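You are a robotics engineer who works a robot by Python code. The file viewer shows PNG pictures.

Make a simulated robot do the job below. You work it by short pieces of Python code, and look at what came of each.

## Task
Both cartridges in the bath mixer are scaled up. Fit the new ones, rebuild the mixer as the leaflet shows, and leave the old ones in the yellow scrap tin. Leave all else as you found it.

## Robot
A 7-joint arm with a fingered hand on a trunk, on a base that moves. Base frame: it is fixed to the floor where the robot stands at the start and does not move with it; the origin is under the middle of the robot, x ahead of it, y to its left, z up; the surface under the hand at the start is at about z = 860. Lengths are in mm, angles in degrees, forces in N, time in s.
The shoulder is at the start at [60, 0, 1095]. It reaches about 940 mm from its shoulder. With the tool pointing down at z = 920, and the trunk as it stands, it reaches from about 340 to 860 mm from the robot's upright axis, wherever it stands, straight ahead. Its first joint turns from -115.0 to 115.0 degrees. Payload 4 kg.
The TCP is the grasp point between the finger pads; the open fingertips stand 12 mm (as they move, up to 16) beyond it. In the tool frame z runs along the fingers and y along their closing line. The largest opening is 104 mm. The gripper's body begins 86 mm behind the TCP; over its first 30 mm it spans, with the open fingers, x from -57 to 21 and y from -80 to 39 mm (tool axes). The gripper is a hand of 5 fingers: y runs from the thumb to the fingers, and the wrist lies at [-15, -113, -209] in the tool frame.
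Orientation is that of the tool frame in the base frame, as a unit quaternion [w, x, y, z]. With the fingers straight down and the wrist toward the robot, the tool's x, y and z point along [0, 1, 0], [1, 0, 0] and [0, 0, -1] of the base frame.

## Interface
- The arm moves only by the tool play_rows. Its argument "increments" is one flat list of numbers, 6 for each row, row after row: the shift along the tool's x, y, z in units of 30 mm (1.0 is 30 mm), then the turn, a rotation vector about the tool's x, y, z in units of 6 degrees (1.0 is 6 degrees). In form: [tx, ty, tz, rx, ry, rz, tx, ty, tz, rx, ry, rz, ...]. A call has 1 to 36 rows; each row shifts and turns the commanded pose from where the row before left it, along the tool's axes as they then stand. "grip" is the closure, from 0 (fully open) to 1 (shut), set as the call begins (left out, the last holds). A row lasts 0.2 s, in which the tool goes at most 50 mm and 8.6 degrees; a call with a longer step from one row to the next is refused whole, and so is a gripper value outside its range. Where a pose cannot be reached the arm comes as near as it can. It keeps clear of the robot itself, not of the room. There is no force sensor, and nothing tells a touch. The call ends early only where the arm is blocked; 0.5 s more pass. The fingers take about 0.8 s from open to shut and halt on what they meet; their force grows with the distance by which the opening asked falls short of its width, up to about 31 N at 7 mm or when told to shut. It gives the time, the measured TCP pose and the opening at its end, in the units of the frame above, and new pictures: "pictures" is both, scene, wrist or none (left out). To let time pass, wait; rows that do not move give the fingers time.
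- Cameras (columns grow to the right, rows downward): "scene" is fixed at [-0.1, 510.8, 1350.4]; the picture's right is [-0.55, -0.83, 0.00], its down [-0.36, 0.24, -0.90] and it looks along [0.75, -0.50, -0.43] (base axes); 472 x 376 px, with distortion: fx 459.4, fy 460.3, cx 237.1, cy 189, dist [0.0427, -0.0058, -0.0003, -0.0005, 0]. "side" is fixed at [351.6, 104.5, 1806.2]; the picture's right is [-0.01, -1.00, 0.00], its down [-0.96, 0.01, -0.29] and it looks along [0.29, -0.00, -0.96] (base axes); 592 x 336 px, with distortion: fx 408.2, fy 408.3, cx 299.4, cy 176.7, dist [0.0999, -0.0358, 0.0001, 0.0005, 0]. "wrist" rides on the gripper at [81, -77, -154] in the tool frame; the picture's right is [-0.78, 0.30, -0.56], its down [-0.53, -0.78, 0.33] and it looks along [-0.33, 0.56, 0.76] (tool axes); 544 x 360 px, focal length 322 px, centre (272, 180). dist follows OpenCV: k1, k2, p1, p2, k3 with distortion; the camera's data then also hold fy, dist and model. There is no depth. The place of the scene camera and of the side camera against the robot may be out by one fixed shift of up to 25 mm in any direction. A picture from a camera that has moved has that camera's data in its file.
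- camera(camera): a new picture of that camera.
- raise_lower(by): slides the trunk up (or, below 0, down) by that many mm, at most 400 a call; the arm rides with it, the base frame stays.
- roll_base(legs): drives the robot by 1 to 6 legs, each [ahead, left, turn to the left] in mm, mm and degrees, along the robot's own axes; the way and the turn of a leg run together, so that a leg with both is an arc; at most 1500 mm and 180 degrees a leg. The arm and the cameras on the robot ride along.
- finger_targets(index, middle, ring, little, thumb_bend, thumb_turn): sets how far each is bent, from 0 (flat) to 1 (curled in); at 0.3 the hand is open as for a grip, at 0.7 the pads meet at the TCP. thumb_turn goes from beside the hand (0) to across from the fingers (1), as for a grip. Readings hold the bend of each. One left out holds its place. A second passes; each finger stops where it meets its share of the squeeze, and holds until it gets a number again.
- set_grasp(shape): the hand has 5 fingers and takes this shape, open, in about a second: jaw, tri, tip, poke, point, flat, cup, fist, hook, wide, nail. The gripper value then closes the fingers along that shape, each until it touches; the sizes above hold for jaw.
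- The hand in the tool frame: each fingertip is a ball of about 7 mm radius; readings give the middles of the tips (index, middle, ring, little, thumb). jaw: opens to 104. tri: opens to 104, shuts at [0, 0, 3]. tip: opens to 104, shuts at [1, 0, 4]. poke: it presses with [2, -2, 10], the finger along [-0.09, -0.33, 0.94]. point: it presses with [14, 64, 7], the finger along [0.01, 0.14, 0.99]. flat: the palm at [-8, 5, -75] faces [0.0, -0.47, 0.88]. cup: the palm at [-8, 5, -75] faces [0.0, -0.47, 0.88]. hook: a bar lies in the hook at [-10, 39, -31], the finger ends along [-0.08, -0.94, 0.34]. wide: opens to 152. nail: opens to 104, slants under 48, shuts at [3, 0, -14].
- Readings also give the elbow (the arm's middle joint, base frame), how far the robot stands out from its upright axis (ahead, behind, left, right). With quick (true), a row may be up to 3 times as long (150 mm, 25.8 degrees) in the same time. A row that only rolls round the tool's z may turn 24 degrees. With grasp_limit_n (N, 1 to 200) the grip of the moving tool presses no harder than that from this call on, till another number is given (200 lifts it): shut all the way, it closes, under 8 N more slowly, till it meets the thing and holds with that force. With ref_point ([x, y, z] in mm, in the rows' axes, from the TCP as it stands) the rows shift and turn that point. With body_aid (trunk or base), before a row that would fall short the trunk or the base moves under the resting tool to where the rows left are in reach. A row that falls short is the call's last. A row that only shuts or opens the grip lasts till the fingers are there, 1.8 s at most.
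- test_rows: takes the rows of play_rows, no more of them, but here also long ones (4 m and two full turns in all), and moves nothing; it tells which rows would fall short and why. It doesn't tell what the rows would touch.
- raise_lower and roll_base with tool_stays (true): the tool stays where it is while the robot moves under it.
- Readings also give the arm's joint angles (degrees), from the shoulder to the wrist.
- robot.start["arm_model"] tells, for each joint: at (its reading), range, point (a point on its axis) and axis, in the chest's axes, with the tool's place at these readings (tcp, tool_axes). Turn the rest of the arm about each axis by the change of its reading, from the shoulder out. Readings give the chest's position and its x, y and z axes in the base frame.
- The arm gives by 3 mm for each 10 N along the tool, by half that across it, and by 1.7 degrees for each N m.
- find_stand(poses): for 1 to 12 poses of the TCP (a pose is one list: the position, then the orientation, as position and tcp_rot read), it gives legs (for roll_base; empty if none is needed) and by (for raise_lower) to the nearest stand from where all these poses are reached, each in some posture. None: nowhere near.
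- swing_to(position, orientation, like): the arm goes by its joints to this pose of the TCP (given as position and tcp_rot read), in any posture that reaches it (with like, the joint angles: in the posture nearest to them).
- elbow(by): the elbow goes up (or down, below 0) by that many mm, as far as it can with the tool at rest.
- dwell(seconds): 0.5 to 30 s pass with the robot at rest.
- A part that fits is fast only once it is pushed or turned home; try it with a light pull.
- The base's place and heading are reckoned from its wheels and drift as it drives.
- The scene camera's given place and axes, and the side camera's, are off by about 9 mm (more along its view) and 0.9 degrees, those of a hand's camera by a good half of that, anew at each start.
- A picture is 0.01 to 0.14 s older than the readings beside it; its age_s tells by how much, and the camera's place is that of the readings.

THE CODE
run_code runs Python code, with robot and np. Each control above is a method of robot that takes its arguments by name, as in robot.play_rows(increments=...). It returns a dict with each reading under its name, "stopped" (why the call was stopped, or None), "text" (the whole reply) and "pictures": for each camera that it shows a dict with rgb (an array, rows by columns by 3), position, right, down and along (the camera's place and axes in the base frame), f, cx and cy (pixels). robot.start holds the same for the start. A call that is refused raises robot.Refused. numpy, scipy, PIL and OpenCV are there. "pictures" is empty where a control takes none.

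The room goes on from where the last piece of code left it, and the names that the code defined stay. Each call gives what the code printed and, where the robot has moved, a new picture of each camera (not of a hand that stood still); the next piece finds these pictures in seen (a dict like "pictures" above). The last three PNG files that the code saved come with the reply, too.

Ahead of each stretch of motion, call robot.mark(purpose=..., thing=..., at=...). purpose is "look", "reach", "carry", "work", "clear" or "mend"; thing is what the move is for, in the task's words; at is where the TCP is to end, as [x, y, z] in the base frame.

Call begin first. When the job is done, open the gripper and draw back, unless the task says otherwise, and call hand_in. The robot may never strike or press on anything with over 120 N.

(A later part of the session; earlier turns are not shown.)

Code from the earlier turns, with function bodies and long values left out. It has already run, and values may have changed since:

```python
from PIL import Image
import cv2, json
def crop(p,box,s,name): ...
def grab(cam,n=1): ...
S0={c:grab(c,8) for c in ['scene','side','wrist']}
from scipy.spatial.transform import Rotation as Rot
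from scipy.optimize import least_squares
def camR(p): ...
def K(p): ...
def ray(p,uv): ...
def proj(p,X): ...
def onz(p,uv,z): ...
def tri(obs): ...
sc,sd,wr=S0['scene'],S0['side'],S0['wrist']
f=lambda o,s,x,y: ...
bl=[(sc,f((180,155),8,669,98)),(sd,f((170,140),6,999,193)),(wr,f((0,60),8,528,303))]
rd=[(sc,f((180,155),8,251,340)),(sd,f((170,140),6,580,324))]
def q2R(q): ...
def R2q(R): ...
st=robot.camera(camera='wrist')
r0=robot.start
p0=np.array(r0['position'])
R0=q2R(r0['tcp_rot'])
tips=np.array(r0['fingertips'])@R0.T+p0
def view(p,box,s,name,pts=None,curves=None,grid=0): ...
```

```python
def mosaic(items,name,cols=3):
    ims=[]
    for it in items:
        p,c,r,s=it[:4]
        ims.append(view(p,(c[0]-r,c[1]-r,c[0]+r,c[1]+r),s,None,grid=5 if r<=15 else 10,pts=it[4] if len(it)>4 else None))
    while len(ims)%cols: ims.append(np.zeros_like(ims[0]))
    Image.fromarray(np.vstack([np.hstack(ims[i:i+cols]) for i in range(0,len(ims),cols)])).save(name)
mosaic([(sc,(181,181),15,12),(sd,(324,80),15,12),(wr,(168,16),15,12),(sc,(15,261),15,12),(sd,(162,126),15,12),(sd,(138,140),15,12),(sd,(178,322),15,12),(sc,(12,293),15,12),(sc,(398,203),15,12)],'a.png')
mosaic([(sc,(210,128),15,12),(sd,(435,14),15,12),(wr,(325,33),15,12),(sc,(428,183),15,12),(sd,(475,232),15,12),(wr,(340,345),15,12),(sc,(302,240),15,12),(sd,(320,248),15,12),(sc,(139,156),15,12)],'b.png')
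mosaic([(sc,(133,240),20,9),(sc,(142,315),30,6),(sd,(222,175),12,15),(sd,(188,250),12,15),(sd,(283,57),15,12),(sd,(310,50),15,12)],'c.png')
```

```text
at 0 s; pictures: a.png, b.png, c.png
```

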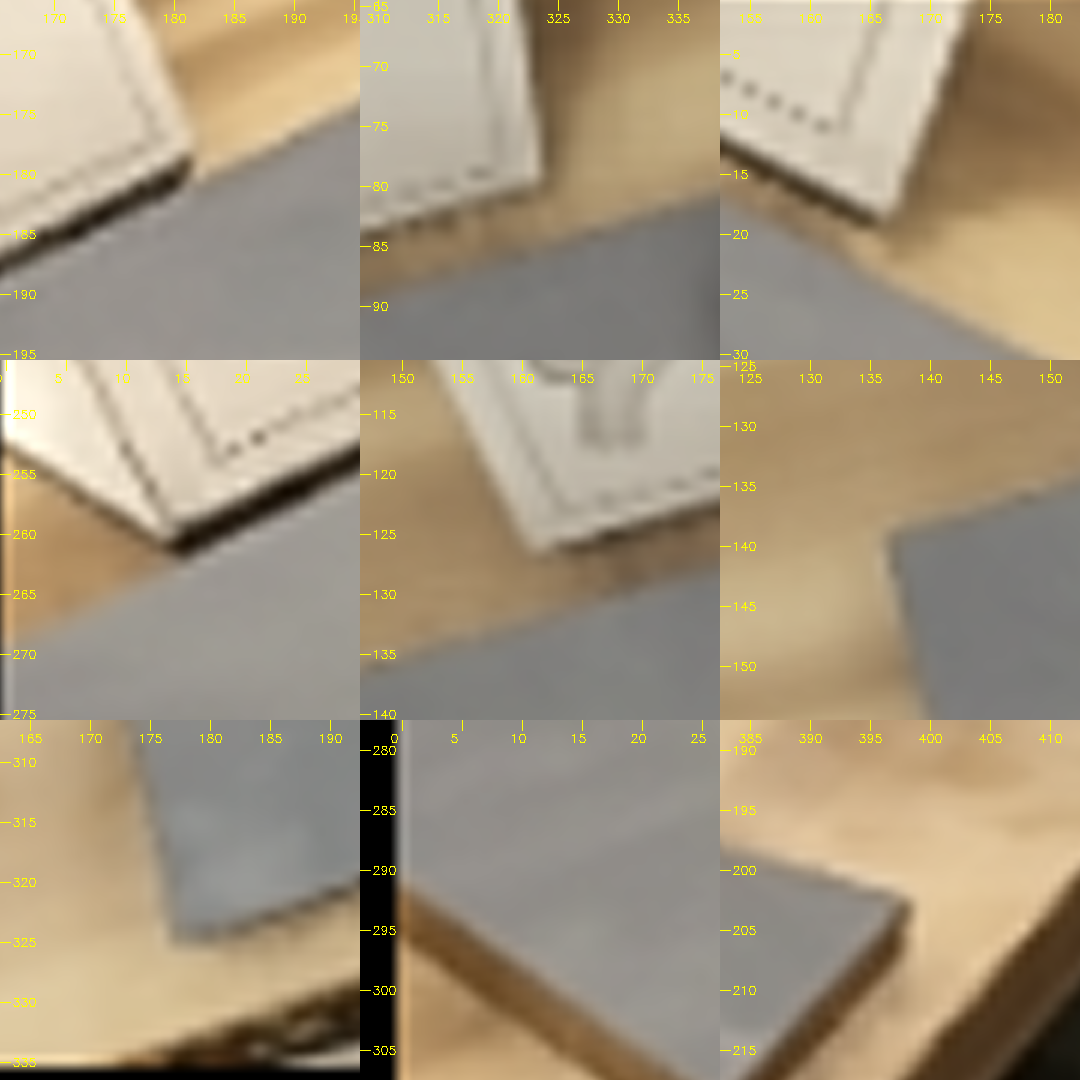

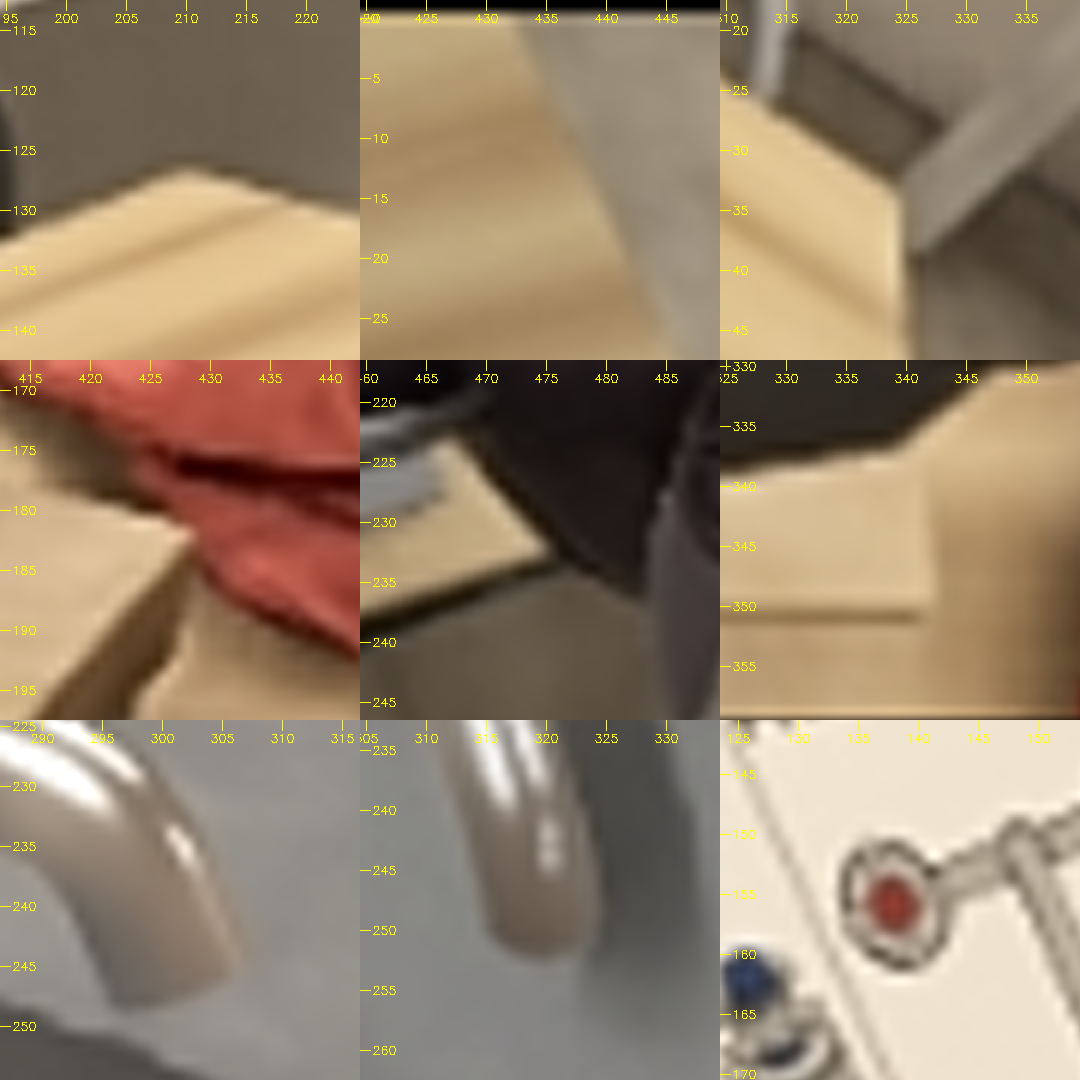

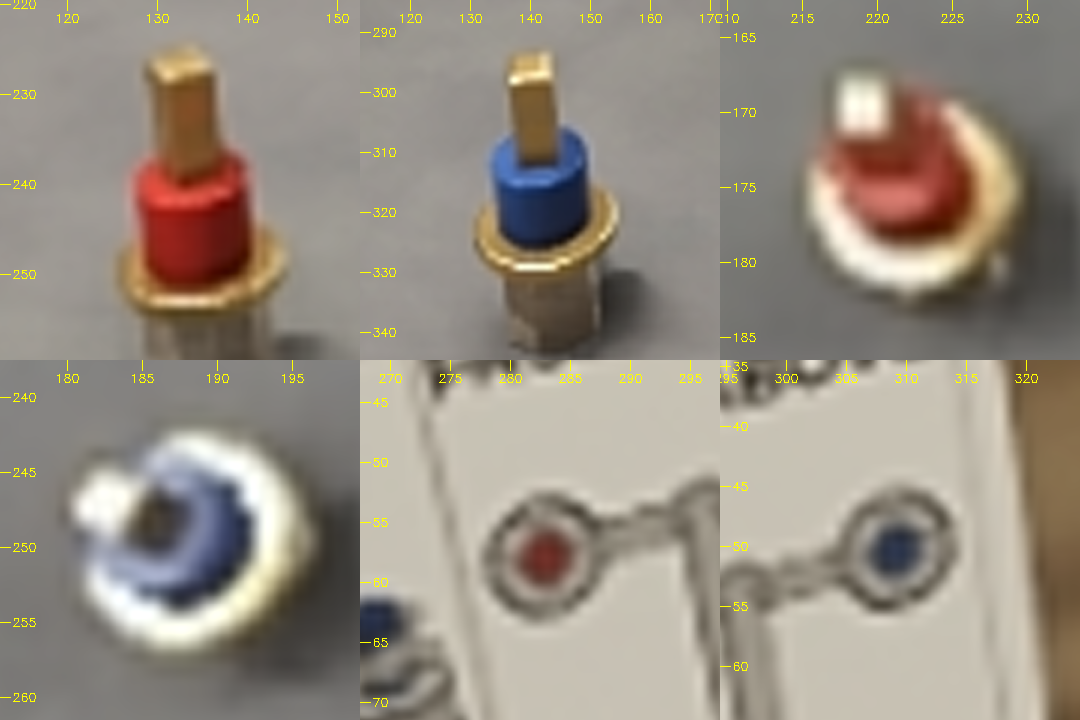

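```python
CORR={'scene':np.zeros(6),'side':np.zeros(6),'wrist':np.zeros(6)}
def fixp(p,cam,c=None):
    c=CORR[cam] if c is None else c
    R=camR(p); q=dict(p)
    q['position']=np.asarray(p['position'])+R.T@c[:3]
    R2=Rot.from_rotvec(np.radians(c[3:6])).as_matrix()@R
    q['right'],q['down'],q['along']=R2
    return q
VIEWS={'sc':('scene',sc),'sd':('side',sd),'w0':('wrist',wr)}
OBS={ # name: {view:uv}
 'bcap':{'sc':bl[0][1],'sd':bl[1][1],'w0':bl[2][1]},
 'rcap':{'sc':rd[0][1],'sd':rd[1][1]},
 'rct':{'sc':(132.5,226.5),'sd':(219,169.5)},
 'bct':{'sc':(140,295.8),'sd':(182.6,247.2)},
 'lfR':{'sc':(181.7,178.2),'sd':(323.7,79.8),'w0':(166.7,18.4)},
 'lfRi':{'sc':(178.3,177.3),'sd':(319.9,78.5),'w0':(162.4,11.6)},
 'lfL':{'sc':(14.2,259.8),'sd':(161.2,126.6)},
 'lfLi':{'sc':(17.7,254.0),'sd':(163.5,123.2)},
 'lfred':{'sc':(137.9,155.9),'sd':(282.8,58.0)},
 'lfblue':{'sc':(159.3,147.3),'sd':(309.2,50.5)},
 'matFR':{'sd':f((330,50),5,316,73),'w0':f((160,20),8,825,418)},
 'matNR':{'sc':(398.6,202.7)},
 'matFL':{'sd':(136.4,139.2)},
 'matNL':{'sd':(177,325.5)},
 'tabFR':{'sc':(210,126.4),'w0':(324.7,33.6)},
 'tabNR':{'sc':(428.7,182),'w0':(342.3,350)},
 'tinNL':{'sc':f((190,110),5,222,317),'sd':f((330,50),5,143,302),'w0':f((160,20),8,261,466)},
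 'tinFL':{'sc':f((190,110),5,84,273),'sd':f((330,50),5,89,152),'w0':f((160,20),8,311,134)},
 'tinFR':{'sc':f((190,110),5,212,209),'sd':f((330,50),5,287,91),'w0':f((160,20),8,768,357)},
 'tinNR':{'sc':f((190,110),5,349,247),'sd':f((330,50),5,350,239),'w0':f((160,20),8,753,677)},
}
KNOWN=[('w0',tips[0],(293.7,151.8),1.2),('w0',tips[1],(313,166),1.2),('w0',tips[2],(335,176),1.2),
       ('sc',tips[0],(334.5,88),1.),('sc',tips[4],(390,101),1.5),('sc',tips[1],(340.7,87.7),1.),('sc',tips[2],(347.5,84),1.)]
SIG={'tinNL':1.2,'tinFL':1.2,'tinFR':1.2,'tinNR':1.2}
PTS={}
def fproj(p,X):
    Xc=(np.atleast_2d(X)-p['position'])@np.array([p['right'],p['down'],p['along']]).T
    x=Xc[:,0]/Xc[:,2];y=Xc[:,1]/Xc[:,2]
    if 'dist' in p:
        k1,k2,p1,p2,k3=p['dist'];r2=x*x+y*y;g=1+k1*r2+k2*r2*r2+k3*r2**3
        x,y=x*g+2*p1*x*y+p2*(r2+2*x*x),y*g+p1*(r2+2*y*y)+2*p2*x*y
    return np.stack([p['f']*x+p['cx'],p.get('fy',p['f'])*y+p['cy']],1)
def extra(P):
    r=[]
    for n in ['matNR','matFL','matNL']: r.append((P[n][2]-P['matFR'][2])/0.3)
    r.append((P['matFR'][2]-860)/8)
    r+=list((P['matFR']-P['matFL']-P['matNR']+P['matNL'])[:2]/1.)
    a=P['matFR']-P['matFL'];b=P['matFL']-P['matNL']; r.append(a@b/np.linalg.norm(a)/1.)
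    r.append((P['bcap'][2]-P['rcap'][2])/0.3); r.append((P['bct'][2]-P['rct'][2])/0.3); r.append((P['tabFR'][2]-P['tabNR'][2])/0.5)
    r.append((P['lfR'][2]-P['lfL'][2])/0.5);r.append((P['lfRi'][2]-P['lfLi'][2])/0.5);r.append((P['lfred'][2]-P['lfblue'][2])/2)
    for n in ['tinFL','tinFR','tinNR']: r.append((P[n][2]-P['tinNL'][2])/0.5)
    return r
def BA(verbose=True):
    names=list(OBS); wv=[v for v in VIEWS if VIEWS[v][0]=='wrist']
    for n in names:
        if n not in PTS:
            o=[(fixp(VIEWS[v][1],VIEWS[v][0]),uv) for v,uv in OBS[n].items()]
            PTS[n]=tri(o)[0] if len(o)>1 else onz(*o[0],860)
    x0=np.concatenate([CORR['scene'],CORR['side'],CORR['wrist'],np.zeros(6*len(wv))]+[PTS[n] for n in names])
    o0=18+6*len(wv)
    def unpack(x):
        C={'scene':x[:6],'side':x[6:12],'wrist':x[12:18]}
        V={v:fixp(p,c,C[c]+(x[18+6*wv.index(v):24+6*wv.index(v)] if v in wv else 0)) for v,(c,p) in VIEWS.items()}
        return C,V,{n:x[o0+3*i:o0+3+3*i] for i,n in enumerate(names)}
    def res(x,det=False):
        C,V,P=unpack(x);r=[];D=[]
        for n in names:
            for v,uv in OBS[n].items():
                e=fproj(V[v],P[n])[0]-uv; r+=list(e/SIG.get(n,0.5)); D.append((n,v,e))
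        for v,X,uv,s in KNOWN:
            e=fproj(V[v],X)[0]-uv; r+=list(e/s); D.append(('known',v,e))
        r+=list(x[:3]/15)+list(x[3:6]/0.7)+list(x[6:9]/15)+list(x[9:12]/0.7)+list(x[12:15]/4)+list(x[15:18]/0.45)
        r+=list(x[18:o0]/np.tile([.3,.3,.3,.1,.1,.1],len(wv)))
        r+=extra(P)
        return D if det else np.array(r)
    s=least_squares(res,x0,loss='soft_l1',f_scale=2.0)
    C,V,P=unpack(s.x);CORR.update(C);PTS.update(P)
    cov=np.linalg.inv(s.jac.T@s.jac);sd_=np.sqrt(np.diag(cov))
    if verbose:
        print('cost',s.cost)
        for i,c in enumerate(C):print(c,C[c],sd_[6*i:6*i+6])
        for i,n in enumerate(names):print(n,P[n],sd_[o0+3*i:o0+3*i+3])
        for n,v,e in res(s.x,True):
            if np.abs(e).max()>0.9:print('  res',n,v,e)
    return V
V=BA()
```

```text
cost 11.569196899326851
scene [-3.88 21.05 -2.07  0.55 -1.39 -0.22] [6.22 3.78 9.15 0.21 0.36 0.23]
side [ 5.63  7.44  1.23 -0.28  0.51  0.77] [5.16 5.72 7.87 0.38 0.29 0.38]
wrist [-1.12  6.87  6.17  0.19  0.15 -0.28] [1.29 1.26 3.27 0.28 0.31 0.34]
bcap [610.42  28.23 990.39] [2.34 2.32 2.52]
rcap [561.92 173.02 990.35] [2.93 3.47 2.53]
rct [630.44 284.28 938.15] [3.84 4.48 3.32]
bct [459.29 347.42 938.18] [3.79 5.17 3.32]
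lfR [905.25  45.18 858.34] [5.69 3.23 4.39]
lfRi [905.23  54.96 863.97] [5.68 3.27 4.34]
lfL [768.84 451.9  858.36] [5.74 6.33 4.4 ]
lfLi [775.2  444.25 864.02] [5.74 6.26 4.35]
lfred [916.97 147.92 936.22] [5.9  3.81 3.71]
lfblue [938.09  84.01 936.42] [6.03 3.52 3.72]
matFR [ 945.47 -134.07  864.77] [6.67 3.33 4.12]
matNR [ 518.34 -276.99  864.79] [3.87 4.5  4.11]
matFL [731.63 505.62 864.76] [5.74 6.95 4.13]
matNL [304.62 362.91 864.78] [4.62 5.83 4.13]
tabFR [1219.49 -229.75  851.65] [11.1   5.45  4.67]
tabNR [ 562.22 -452.06  851.61] [3.22 5.95 4.65]
tinNL [804.42 -39.44 889.28] [4.76 2.86 4.07]
tinFL [884.93 -12.32 889.27] [5.75 3.17 4.08]
tinFR [ 919.82 -112.16  889.28] [6.2  3.42 4.08]
tinNR [ 838.21 -140.22  889.29] [5.19 3.21 4.08]
  res known w0 [1.16 0.09]
  res known sc [-2.54  0.13]
at 0 s; pictures: none, as the robot has not moved
```

```python
def circ(c,r,z=None,n=60):
    t=np.linspace(0,2*np.pi,n); z=c[2] if z is None else z
    return np.stack([c[0]+r*np.cos(t),c[1]+r*np.sin(t),np.full(n,z)],1)
def rad_at(p,c,uv):
    o,v=ray(p,uv); n=np.array([-v[1],v[0]]);n/=np.linalg.norm(n)
    r=abs((np.array(c[:2])-o[:2])@n); t=((np.array(c[:2])-o[:2])@v[:2])/(v[:2]@v[:2])
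    return round(r,1),round(o[2]+t*v[2],1)
def z_front(p,c,r,uv):
    o,v=ray(p,uv); d=o[:2]-np.array(c[:2]);a=v[:2]@v[:2];b=2*d@v[:2];cc=d@d-r*r
    t=(-b-np.sqrt(max(b*b-4*a*cc,0)))/(2*a); return round(o[2]+t*v[2],1)
s_=V['sc'];c=PTS['rcap'];g=lambda x,y:f((180,155),8,x,y)
for n,a,b in [('cap',(198,365),(304,365)),('shroud',(132,520),(378,520)),('body',(130,650),(383,650)),('ring',(83,810),(438,810)),('hole',(204,495),(306,495))]:
    print(n,rad_at(s_,c,g(*a)),rad_at(s_,c,g(*b)))
print('cap bottom',z_front(s_,c,11,g(252,412)),'cap top edge',z_front(s_,c,11,g(252,368)),'hub bottom',z_front(s_,c,12,g(254,497)),'shroud top',z_front(s_,c,25,g(255,568)),'shroud bot',z_front(s_,c,25.5,g(255,680)),'ring top',z_front(s_,c,38,g(260,905)),z_front(s_,c,38,g(260,947)))
g=lambda x,y:f((110,140),5,x,y);c=PTS['bct']
for n,a,b in [('stem',(135,810),(174,810)),('col',(121,880),(202,880)),('flange',(106,915),(226,915)),('body',(129,980),(211,980))]:
    print(n,rad_at(s_,c,g(*a)),rad_at(s_,c,g(*b)))
print(z_front(s_,c,9.5,g(160,877)),z_front(s_,c,9.5,g(163,931)),z_front(s_,c,15,g(165,951)),z_front(s_,c,11,g(170,1018)))
cr=PTS['rcap'];cb=PTS['bcap']
prof=[(11,989),(11,978),(25,956),(25.5,928),(38,875)]
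view(s_,(180,155,310,285),8,'a.png',curves=[fproj(s_,circ(c,r,z)) for c in (cr,cb) for r,z in prof])
view(V['w0'],(0,60,130,200),8,'b.png',curves=[fproj(V['w0'],circ(cb,r,z)) for r,z in prof])
crop(sc,(0,70,140,170),10,'c.png')
```

```text
cap (np.float64(10.9), np.float64(984.5)) (np.float64(10.7), np.float64(984.0))
shroud (np.float64(25.5), np.float64(949.1)) (np.float64(25.7), np.float64(947.6))
body (np.float64(26.9), np.float64(917.6)) (np.float64(26.6), np.float64(915.9))
ring (np.float64(38.2), np.float64(878.3)) (np.float64(38.5), np.float64(875.6))
hole (np.float64(10.4), np.float64(954.1)) (np.float64(10.7), np.float64(953.6))
cap bottom 979.2 cap top edge 989.2 hub bottom 960.1 shroud top 951.1 shroud bot 924.8 ring top 877.9 867.3
stem (np.float64(5.1), np.float64(930.0)) (np.float64(4.8), np.float64(928.0))
col (np.float64(10.6), np.float64(907.8)) (np.float64(10.3), np.float64(903.2))
flange (np.float64(15.5), np.float64(897.1)) (np.float64(15.8), np.float64(890.0))
body (np.float64(11.5), np.float64(873.1)) (np.float64(10.2), np.float64(867.8))
914.5 896.2 894.3 867.1
at 0 s; pictures: a.png, b.png, c.png
```

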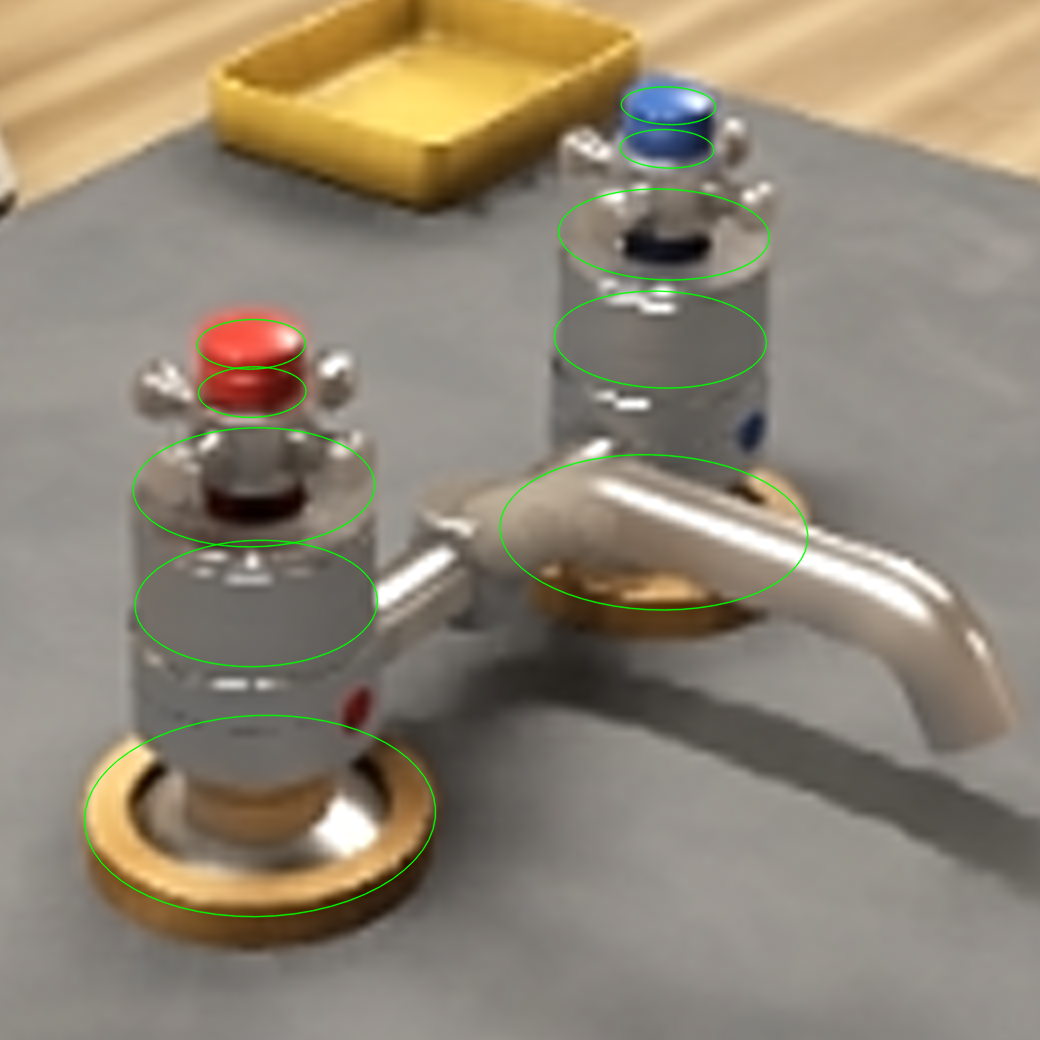

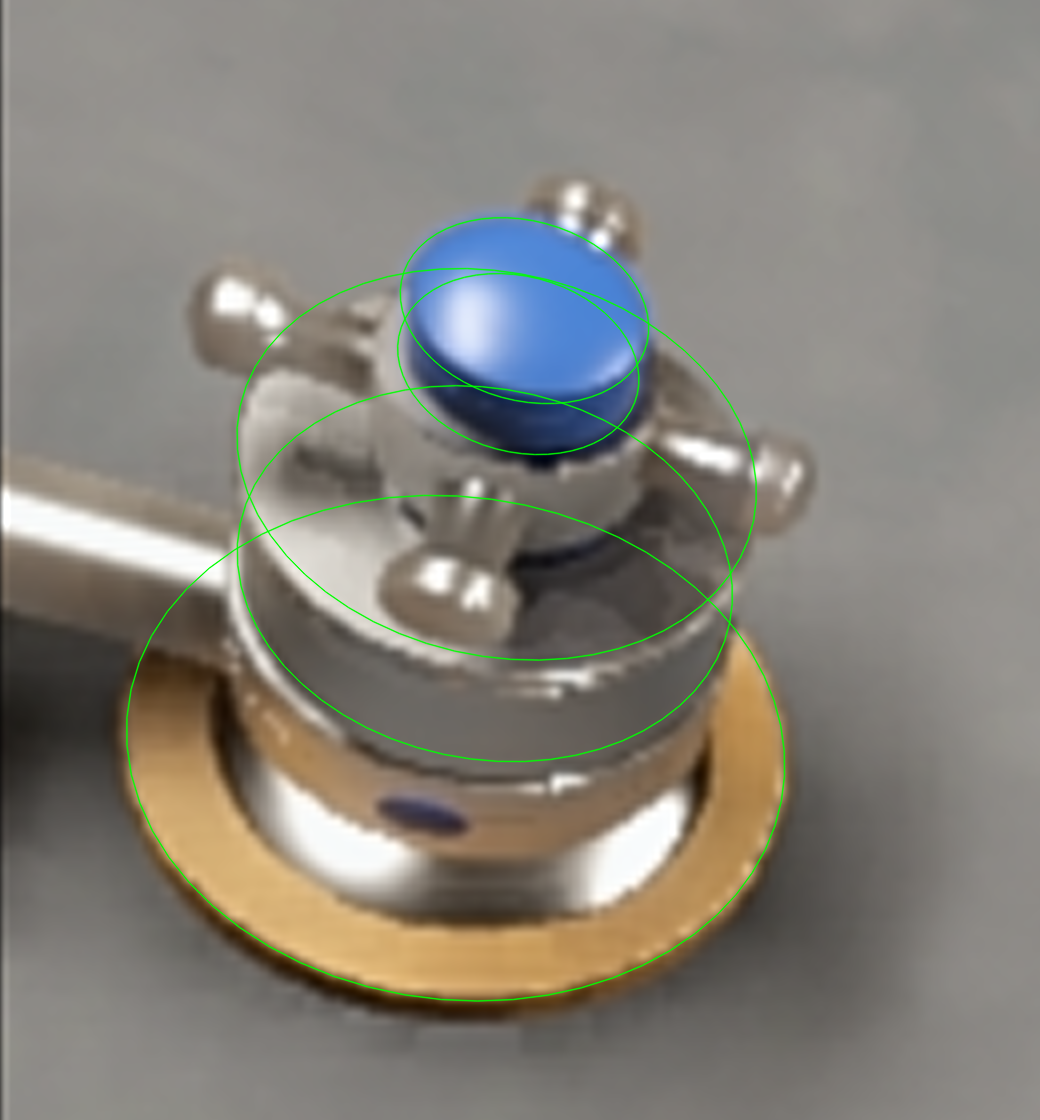

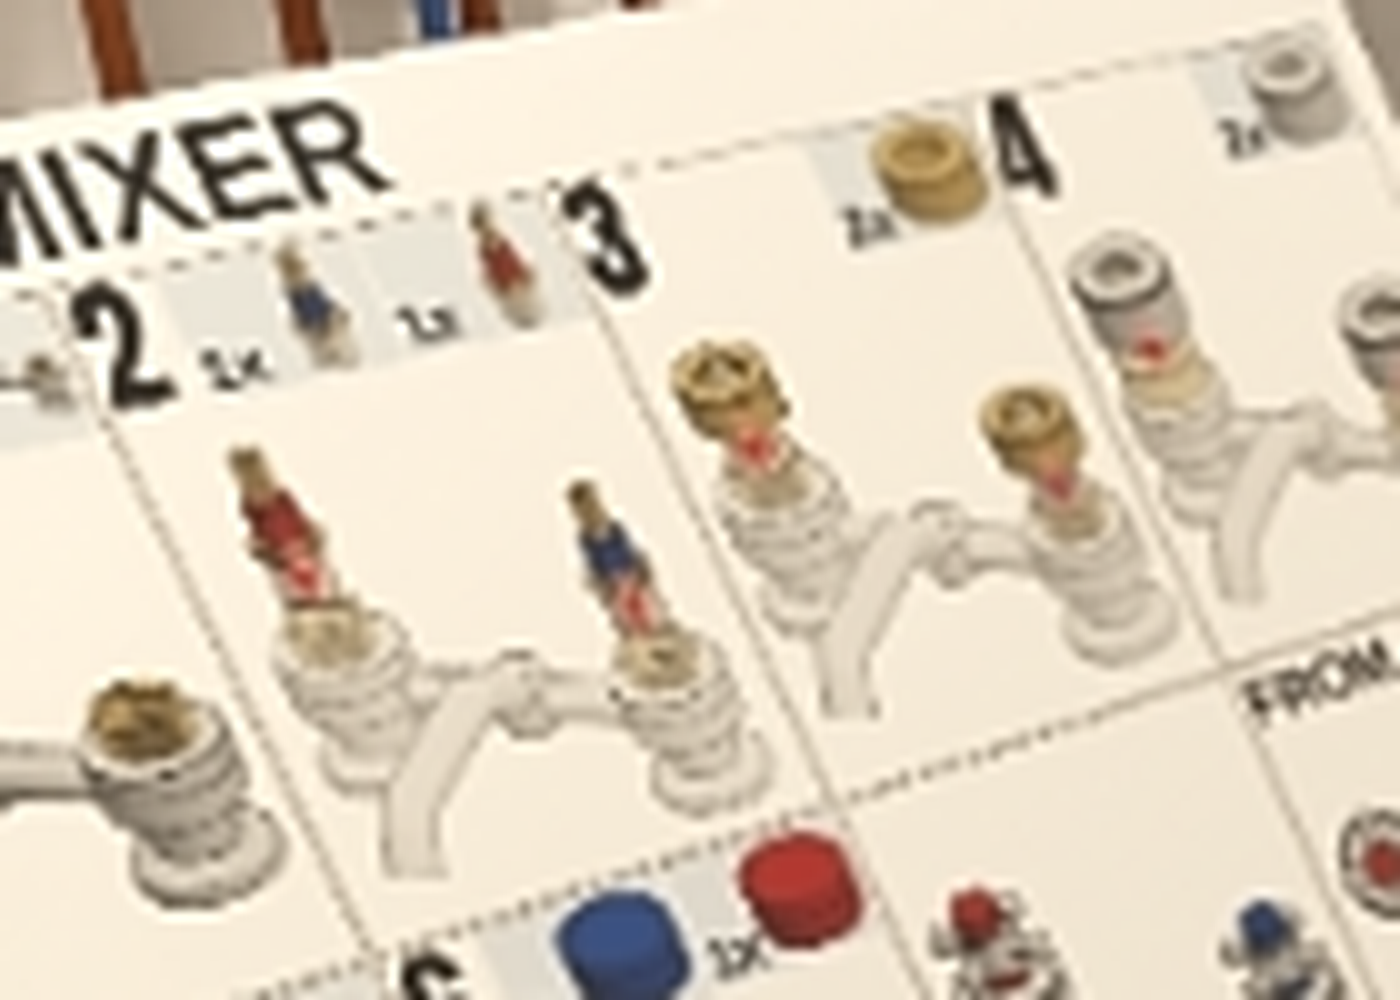

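```python
from scipy.spatial.transform import Slerp
def Rdown(az,tilt=0):
    a=np.radians(az); y=np.array([np.cos(a),np.sin(a),0]); z=np.array([0,0,-1.]); R=np.stack([np.cross(y,z),y,z],1)
    return R@Rot.from_rotvec([-np.radians(tilt),0,0]).as_matrix()
CMD=[np.array(r0['position'],float),q2R(r0['tcp_rot'])]
LAST=r0; LOG=[]
def pose(r=None):
    r=LAST if r is None else r
    return np.array(r['position'],float),q2R(r['tcp_rot'])
def azof(R): return np.degrees(np.arctan2(R[1,1],R[0,1]))
def rows_from(poses,start=None):
    p,R=CMD if start is None else start; out=[]
    for q,Q in poses:
        out+=list(R.T@(q-p)/30)+list(np.degrees(Rot.from_matrix(R.T@Q).as_rotvec())/6); p,R=q,Q
    return [float(round(x,5)) for x in out]
def report(r):
    p,R=pose(r); e=np.degrees(Rot.from_matrix(R@CMD[1].T).as_rotvec())
    print('t',r['time_s'],'pos',p,'az %.1f'%azof(R),'err',p-CMD[0],e,'w',r['width'],'stop',r['stopped'])
def play(poses,grip=None,lim=None,show=True,**kw):
    global LAST
    for i in range(0,len(poses),36):
        ch=poses[i:i+36]; a=dict(increments=rows_from(ch),**kw)
        if grip is not None and i==0: a['grip']=float(grip)
        if lim is not None and i==0: a['grasp_limit_n']=lim
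        r=robot.play_rows(**a); LAST=r; CMD[0],CMD[1]=ch[-1][0].copy(),ch[-1][1].copy()
        LOG.append(({k:v for k,v in r.items() if k!='pictures'},CMD[0].copy(),CMD[1].copy()))
        if show or r['stopped']: report(r)
        if r['stopped']: print(r['text']); raise RuntimeError('stopped')
    return r
def path(wps,v=40,w=7,acc=14,blend=25,start=None):
    """wps: (pos, R or None[, speed cap in mm per row for the leg]); corners rounded, speed ramps"""
    p,R=CMD if start is None else start
    P=[np.array(p,float)];Rs=[R];caps=[]
    for wp in wps:
        P.append(np.array(wp[0],float));Rs.append(Rs[-1] if wp[1] is None else wp[1]);caps.append(wp[2] if len(wp)>2 else v)
    L=[max(np.linalg.norm(P[i+1]-P[i]),np.degrees(Rot.from_matrix(Rs[i].T@Rs[i+1]).magnitude())*caps[i]/w,1e-3) for i in range(len(caps))]
    S=np.concatenate([[0],np.cumsum(L)]); s=np.linspace(0,S[-1],max(int(S[-1]*4),20))
    X=np.stack([np.interp(s,S,[q[k] for q in P]) for k in range(3)],1)
    for i in range(1,len(P)-1):
        b=min(blend,L[i-1]/2,L[i]/2); m=np.abs(s-S[i])<b; t=((s[m]-S[i]+b)/(2*b))[:,None]
        A=P[i]+(P[i-1]-P[i])*b/L[i-1];B=P[i]+(P[i+1]-P[i])*b/L[i]
        X[m]=(1-t)**2*A+2*t*(1-t)*P[i]+t*t*B
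    vc=np.array([caps[min(np.searchsorted(S,x,'right')-1,len(caps)-1)] for x in s],float); ds=s[1]-s[0]
    vc[0]=min(vc[0],acc/3);vc[-1]=min(vc[-1],acc/3)
    for i in range(1,len(s)): vc[i]=min(vc[i],np.sqrt(vc[i-1]**2+2*acc*ds))
    for i in range(len(s)-2,-1,-1): vc[i]=min(vc[i],np.sqrt(vc[i+1]**2+2*acc*ds))
    T=np.concatenate([[0],np.cumsum(2*ds/(vc[1:]+vc[:-1]))]); n=int(np.ceil(T[-1]))
    sk=np.interp(np.linspace(0,T[-1],n+1)[1:],T,s); sl=Slerp(S,Rot.from_matrix(Rs))
    return [(np.array([np.interp(x,s,X[:,k]) for k in range(3)]),sl(min(x,S[-1])).as_matrix()) for x in sk]
def go(wps,grip=None,lim=None,**kw): return play(path(wps,**kw),grip,lim)
def hold(grip=None,lim=None,n=1): return play([(CMD[0],CMD[1])]*n,grip,lim)
def mark(pu,th,at): robot.mark(purpose=pu,thing=th,at=[round(float(x),1) for x in at])
AZ=18.5
U=np.array([np.cos(np.radians(AZ)),np.sin(np.radians(AZ)),0]);Vv=np.array([-U[1],U[0],0]);Z=np.array([0,0,1.])
M0=(PTS['bcap']+PTS['rcap'])/2
def uv(u,v,z): 
    q=M0+u*U+v*Vv; q[2]=z; return q
for nm,q,R in [('tin',np.array([850,-75,915.]),Rdown(0)),('tin tilt',np.array([855,-75,915.]),Rdown(0,15)),('red',uv(0,76,990),Rdown(AZ)),('red45',uv(0,76,970),Rdown(AZ+45)),('red-45',uv(0,76,970),Rdown(AZ-45)),('blue45',uv(0,-76,970),Rdown(AZ+45)),('blue-45',uv(0,-76,970),Rdown(AZ-45)),('n',uv(-125,190,875),Rdown(AZ)),('n',uv(-115,-250,875),Rdown(AZ)),('bc',PTS['bct'],Rdown(AZ))]:
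    print(nm,robot.test_rows(increments=rows_from([(q,R)]))['text'])
tgt=PTS['bcap']+[0,0,50]
mark('reach','blue cap',tgt)
r=robot.set_grasp(shape='tri'); print(r['text'])
r=go([(tgt,Rdown(AZ))],grip=0.55); print(r['text'])
```

```text
tin every row is in reach
fingertips at the last pose, as now bent (base frame): [[908.0, -70.0, 914.0], [909.0, -87.0, 913.0], [909.0, -104.0, 917.0], [906.0, -119.0, 936.0], [791.0, -76.0, 915.0]]
tin tilt every row is in reach
fingertips at the last pose, as now bent (base frame): [[911.0, -70.0, 929.0], [912.0, -87.0, 928.0], [911.0, -104.0, 932.0], [905.0, -119.0, 950.0], [798.0, -76.0, 899.0]]
red every row is in reach
fingertips at the last pose, as now bent (base frame): [[614.0, 196.0, 988.0], [621.0, 180.0, 987.0], [626.0, 164.0, 991.0], [629.0, 149.0, 1010.0], [505.0, 153.0, 989.0]]
red45 every row is in reach
fingertips at the last pose, as now bent (base frame): [[582.0, 227.0, 968.0], [598.0, 220.0, 967.0], [613.0, 212.0, 971.0], [625.0, 204.0, 990.0], [535.0, 119.0, 969.0]]
red-45 every row is in reach
fingertips at the last pose, as now bent (base frame): [[616.0, 152.0, 968.0], [609.0, 136.0, 967.0], [602.0, 121.0, 971.0], [593.0, 108.0, 990.0], [509.0, 198.0, 969.0]]
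blue45 every row is in reach
fingertips at the last pose, as now bent (base frame): [[630.0, 82.0, 968.0], [646.0, 76.0, 967.0], [661.0, 68.0, 971.0], [673.0, 60.0, 990.0], [583.0, -25.0, 969.0]]
blue-45 every row is in reach
fingertips at the last pose, as now bent (base frame): [[664.0, 7.0, 968.0], [658.0, -8.0, 967.0], [650.0, -24.0, 971.0], [641.0, -36.0, 990.0], [557.0, 54.0, 969.0]]
n every row is in reach
fingertips at the last pose, as now bent (base frame): [[460.0, 265.0, 873.0], [466.0, 249.0, 872.0], [472.0, 233.0, 876.0], [475.0, 218.0, 895.0], [351.0, 222.0, 873.0]]
n every row is in reach
fingertips at the last pose, as now bent (base frame): [[609.0, -149.0, 873.0], [615.0, -165.0, 872.0], [621.0, -181.0, 876.0], [624.0, -196.0, 895.0], [500.0, -192.0, 874.0]]
bc every row is in reach
fingertips at the last pose, as now bent (base frame): [[512.0, 371.0, 936.0], [518.0, 355.0, 935.0], [524.0, 339.0, 939.0], [526.0, 324.0, 958.0], [403.0, 328.0, 937.0]]
time_s: 0.9
position: [537.8, -132.3, 1122.7]
tcp_rot: [-0.001, 0.707, 0.707, -0.001]
width: 101.9
shape: tri
bend: [0.31, 0.3, 0.92, 0.92, 0.3, 0.97]
fingertips: [[8.7, 57.9, 3.6], [-9.3, 58.5, 3.8], [-25.4, -8.1, -51.8], [-37.1, -9.1, -54.8], [0.2, -59.0, 1.8]]
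joint angles: [12.3, 9.9, -11.2, 98.1, 24.3, 39.8, -37.0]
elbow: [116.1, -11.6, 1443.2]
trunk travel left (down, up): [-675.0, 315.0]
robot x, y, heading: [-0.3, 1.2, -0.1]
stands out: [614.0, 276.0, 276.0, 276.0]
chest position: [0.9, -0.1, 1095.4]
chest axes: [[1.0, 0.0, -0.001], [0.0, 1.0, -0.0003], [0.001, 0.0003, 1.0]]
t 3.8 pos [ 609.8   26.9 1042.3] az 18.5 err [-0.62 -1.33  1.91] [ 0.25 -0.04 -0.02] w 45.7 stop None
time_s: 3.8
position: [609.8, 26.9, 1042.3]
tcp_rot: [-0.001, 0.584, 0.811, 0.002]
width: 45.7
shape: tri
bend: [0.52, 0.52, 0.95, 0.96, 0.54, 1.0]
fingertips: [[7.9, 30.2, 3.5], [-8.7, 29.2, 3.8], [-24.3, -7.1, -55.5], [-38.3, -8.8, -62.2], [-0.1, -31.7, 3.3]]
joint angles: [3.2, 23.0, 0.1, 95.1, 27.2, 29.5, -41.5]
elbow: [198.1, -6.5, 1416.9]
joints allow a turn about the tool's z of: [160.0, -120.0]
trunk travel left (down, up): [-675.0, 315.0]
robot x, y, heading: [-0.3, 1.2, -0.1]
stands out: [677.0, 276.0, 276.0, 276.0]
chest position: [1.4, 0.2, 1095.4]
chest axes: [[1.0, 0.0, -0.0014], [0.0, 1.0, -0.0006], [0.0014, 0.0006, 1.0]]
at 4 s; pictures: scene, wrist, side
```

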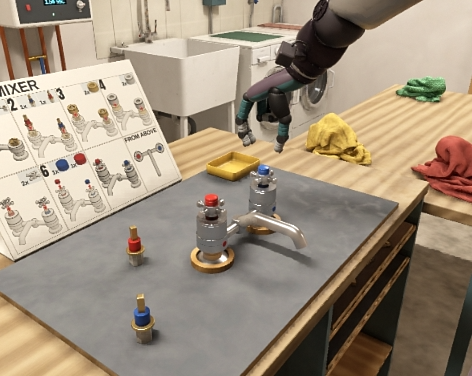

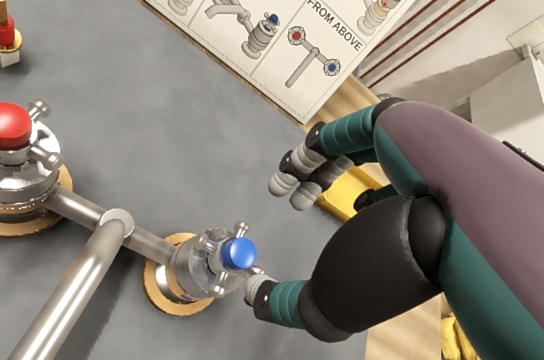

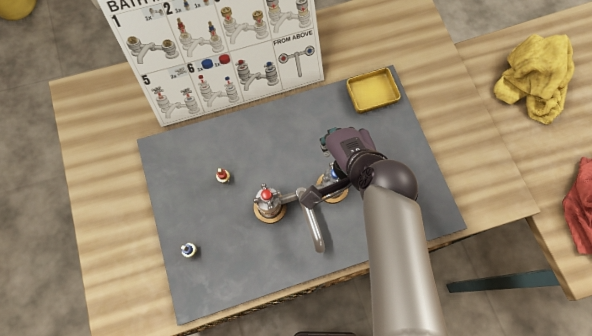

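```python
def tipsW(r=None):
    r=LAST if r is None else r
    p,R=pose(r); return np.array(r['fingertips'])@R.T+p
def ball(p,c,r):
    v=c-p['position'];d=np.linalg.norm(v);v/=d;a=np.cross(v,[0.1,0.2,1]);a/=np.linalg.norm(a);b=np.cross(v,a);t=np.linspace(0,2*np.pi,40)[:,None]
    return fproj(p,c+r*(np.cos(t)*a+np.sin(t)*b))
W1=grab('wrist',4);SC1=grab('scene',4); R1=LAST
w=fixp(W1,'wrist');T=tipsW()
view(w,(130,140,340,330),6,'a.png',curves=[ball(w,T[i],7) for i in (0,1,4)]+[fproj(w,circ(cb,r,z)) for r,z in [(10.8,989),(38.3,877)]],grid=10)
mosaic([(w,tuple(np.round(fproj(w,PTS[n])[0])),15,12,fproj(w,PTS[n])) for n in ['lfR','lfred','lfblue','rcap','tinFL']],'b.png')
s_=fixp(SC1,'scene')
view(s_,(225,100,305,200),10,'c.png',curves=[ball(s_,T[i],7) for i in (0,1,4)],grid=10)
```

```text
at 4 s; pictures: a.png, b.png, c.png
```

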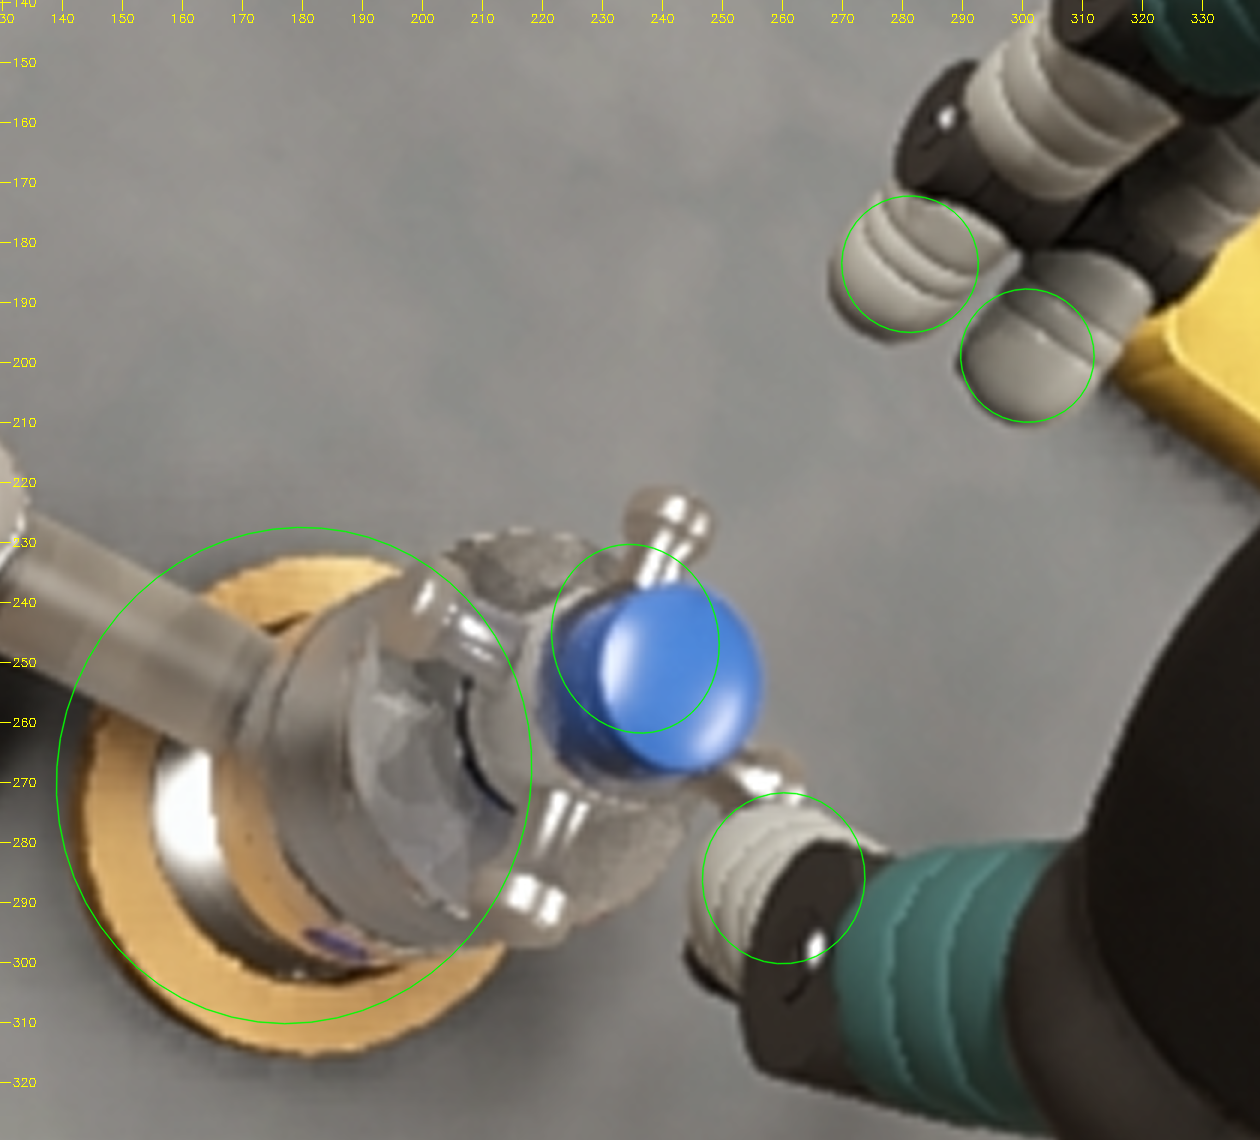

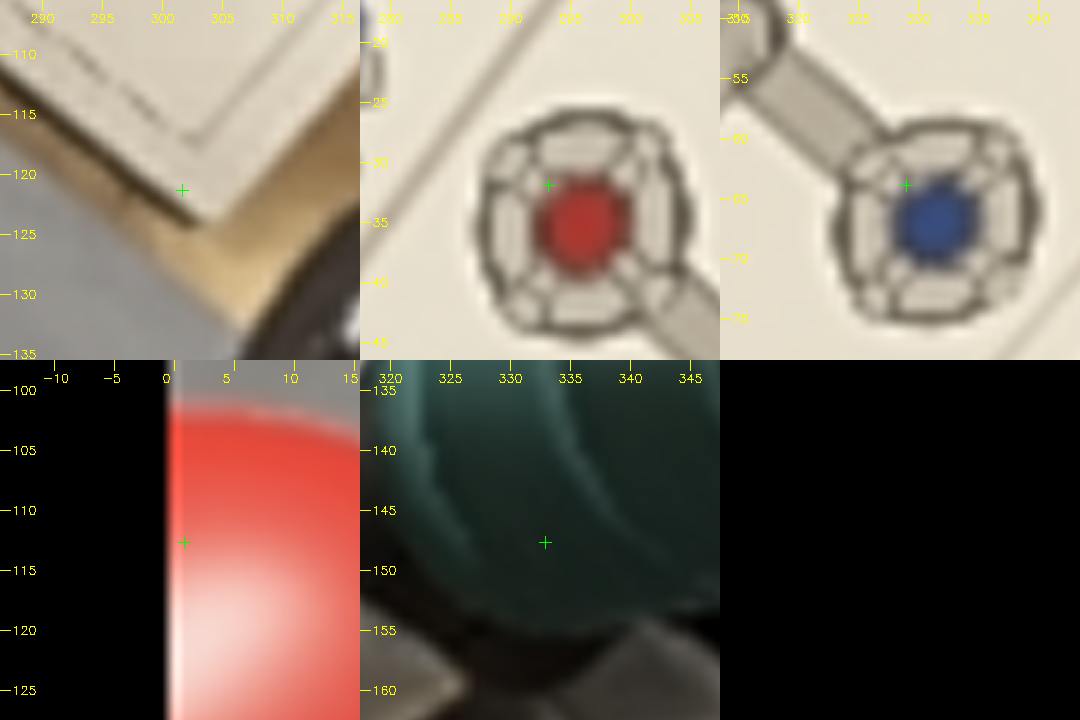

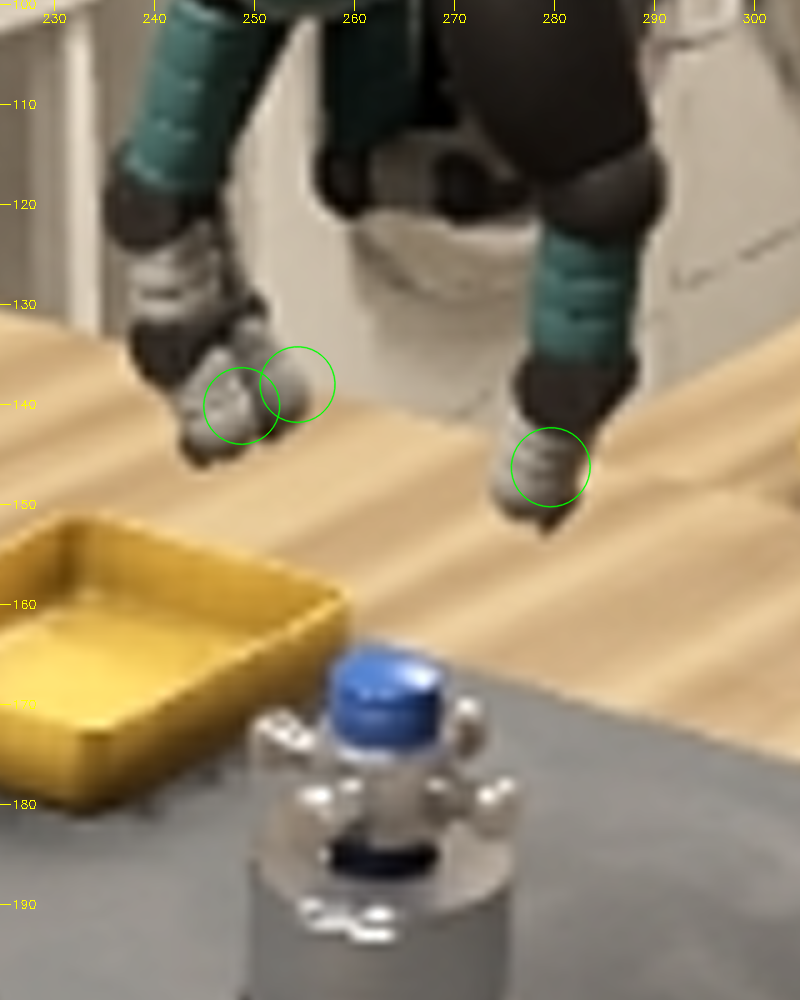

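```python
from scipy.ndimage import map_coordinates, gaussian_filter
def edges(p,c,r,angs,hw=3,col=None,thr=6):
    """edge points near the projected horizontal circle (centre c, radius r) at world angles angs"""
    im=np.asarray(p['rgb'],float); t=np.radians(np.asarray(angs,float))
    X=lambda rr,tt:np.stack([c[0]+rr*np.cos(tt),c[1]+rr*np.sin(tt),np.full(len(tt),c[2])],1)
    a=fproj(p,X(r,t));tg=fproj(p,X(r,t+0.01))-a;tg/=np.linalg.norm(tg,axis=1)[:,None];n=np.stack([tg[:,1],-tg[:,0]],1)
    n*=np.sign(((fproj(p,X(r+1,t))-a)*n).sum(1))[:,None]
    s=np.arange(-hw-0.5,hw+0.51,0.1);out=[]
    for ai,ni in zip(a,n):
        q=ai+s[:,None]*ni
        if q.min()<1 or q[:,0].max()>im.shape[1]-2 or q[:,1].max()>im.shape[0]-2: continue
        v=np.stack([map_coordinates(im[...,k],[q[:,1],q[:,0]],order=1) for k in range(3)],1)
        g=v[10:]-v[:-10]; g=np.linalg.norm(g,axis=1) if col is None else -g@np.array(col,float)
        g=gaussian_filter(g,3);k=np.argmax(g)
        if g[k]>thr and 0<k<len(g)-1: out.append(ai+s[k+5]*ni)
    return np.array(out).reshape(-1,2)
def onzs(p,uvs,z):
    d=np.asarray(p.get('dist',np.zeros(5)),float)
    x=cv2.undistortPoints(np.asarray(uvs,float).reshape(-1,1,2),K(p),d)[:,0]
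    v=np.c_[x,np.ones(len(x))]@np.array([p['right'],p['down'],p['along']]);o=p['position']
    return o+v*((z-o[2])/v[:,2])[:,None]
def fitcirc(p,e,z,r=None):
    X=onzs(p,e,z)[:,:2]; c0=X.mean(0)
    A=np.c_[2*X,np.ones(len(X))];k=np.linalg.lstsq(A,(X**2).sum(1),rcond=None)[0];c0=k[:2];r0_=np.sqrt(k[2]+c0@c0)
    fn=lambda x:np.linalg.norm(X-x[:2],axis=1)-(x[2] if r is None else r)
    s=least_squares(fn,np.r_[c0,r0_] if r is None else c0,loss='cauchy',f_scale=0.3)
    return np.r_[s.x[:2],z],(s.x[2] if r is None else r),np.median(np.abs(s.fun))
VIEWS['w1']=('wrist',W1)
for n,u_ in {'bcap':(243,252.5),'lfR':(304.2,124.4),'lfRi':(302.7,117.7),'lfred':(295.9,35.3),'lfblue':(331.5,67)}.items(): OBS[n]['w1']=u_
KNOWN+=[('w1',T[0],(279.3,185),1.2),('w1',T[1],(300.3,199.3),1.2),('w1',T[4],(257.8,288),2),('sc',T[0],(246.5,141.3),.8),('sc',T[1],(251.8,139),.8),('sc',T[4],(277.8,147.3),1.)]
V=BA()
cb=PTS['bcap'];cr=PTS['rcap']
view(V['w1'],(0,80,300,330),4,'a.png',curves=[fproj(V['w1'],circ(c,r,c[2]+z)) for c in (cb,cr) for r,z in [(10.8,-1),(38.3,-113)]],grid=20)
crop(W1,(130,0,400,130),5,'b.png')
crop(W1,(0,0,60,80),10,'c.png')
```

```text
cost 17.42103686725796
scene [-0.03 17.63 18.8   0.49 -1.5  -0.25] [4.27 2.99 4.25 0.2  0.29 0.15]
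side [10.18  6.46 16.17 -0.35  0.33  0.69] [4.32 5.47 4.68 0.35 0.27 0.28]
wrist [-1.24  6.49 12.7   0.22 -0.13 -0.38] [0.86 1.05 1.52 0.27 0.22 0.19]
bcap [611.47  22.54 992.82] [1.27 0.75 1.5 ]
rcap [563.96 164.68 992.75] [1.82 1.32 1.51]
rct [631.53 273.32 941.22] [2.32 1.62 2.  ]
bct [463.89 335.5  941.24] [2.27 1.87 2.  ]
lfR [901.11  38.02 862.95] [3.57 1.65 2.56]
lfRi [901.19  47.58 868.56] [3.53 1.63 2.53]
lfL [767.54 437.04 862.96] [3.49 2.73 2.57]
lfLi [773.68 429.54 868.6 ] [3.49 2.7  2.54]
lfred [912.74 138.87 938.9 ] [3.6  1.63 2.27]
lfblue [933.31  76.36 939.23] [3.84 1.64 2.28]
matFR [ 940.69 -137.76  869.06] [4.95 2.15 2.96]
matNR [ 521.74 -277.38  869.08] [3.26 3.76 2.95]
matFL [731.34 490.09 869.04] [3.38 3.42 2.98]
matNL [312.51 350.66 869.07] [2.66 2.68 2.98]
tabFR [1210.05 -232.74  856.76] [8.35 3.55 3.3 ]
tabNR [ 563.7  -447.83  856.75] [2.5  4.19 3.28]
tinNL [801.87 -44.34 893.48] [3.43 1.9  2.77]
tinFL [880.9  -18.04 893.47] [4.07 2.02 2.78]
tinFR [ 915.16 -116.03  893.48] [4.54 2.44 2.79]
tinNR [ 834.99 -143.25  893.49] [3.88 2.37 2.79]
  res known w0 [-1.2  -0.31]
  res known sc [-1.49  0.43]
  res known w1 [ 0.92 -0.63]
  res known w1 [0.83 2.89]
at 4 s; pictures: a.png, b.png, c.png
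```

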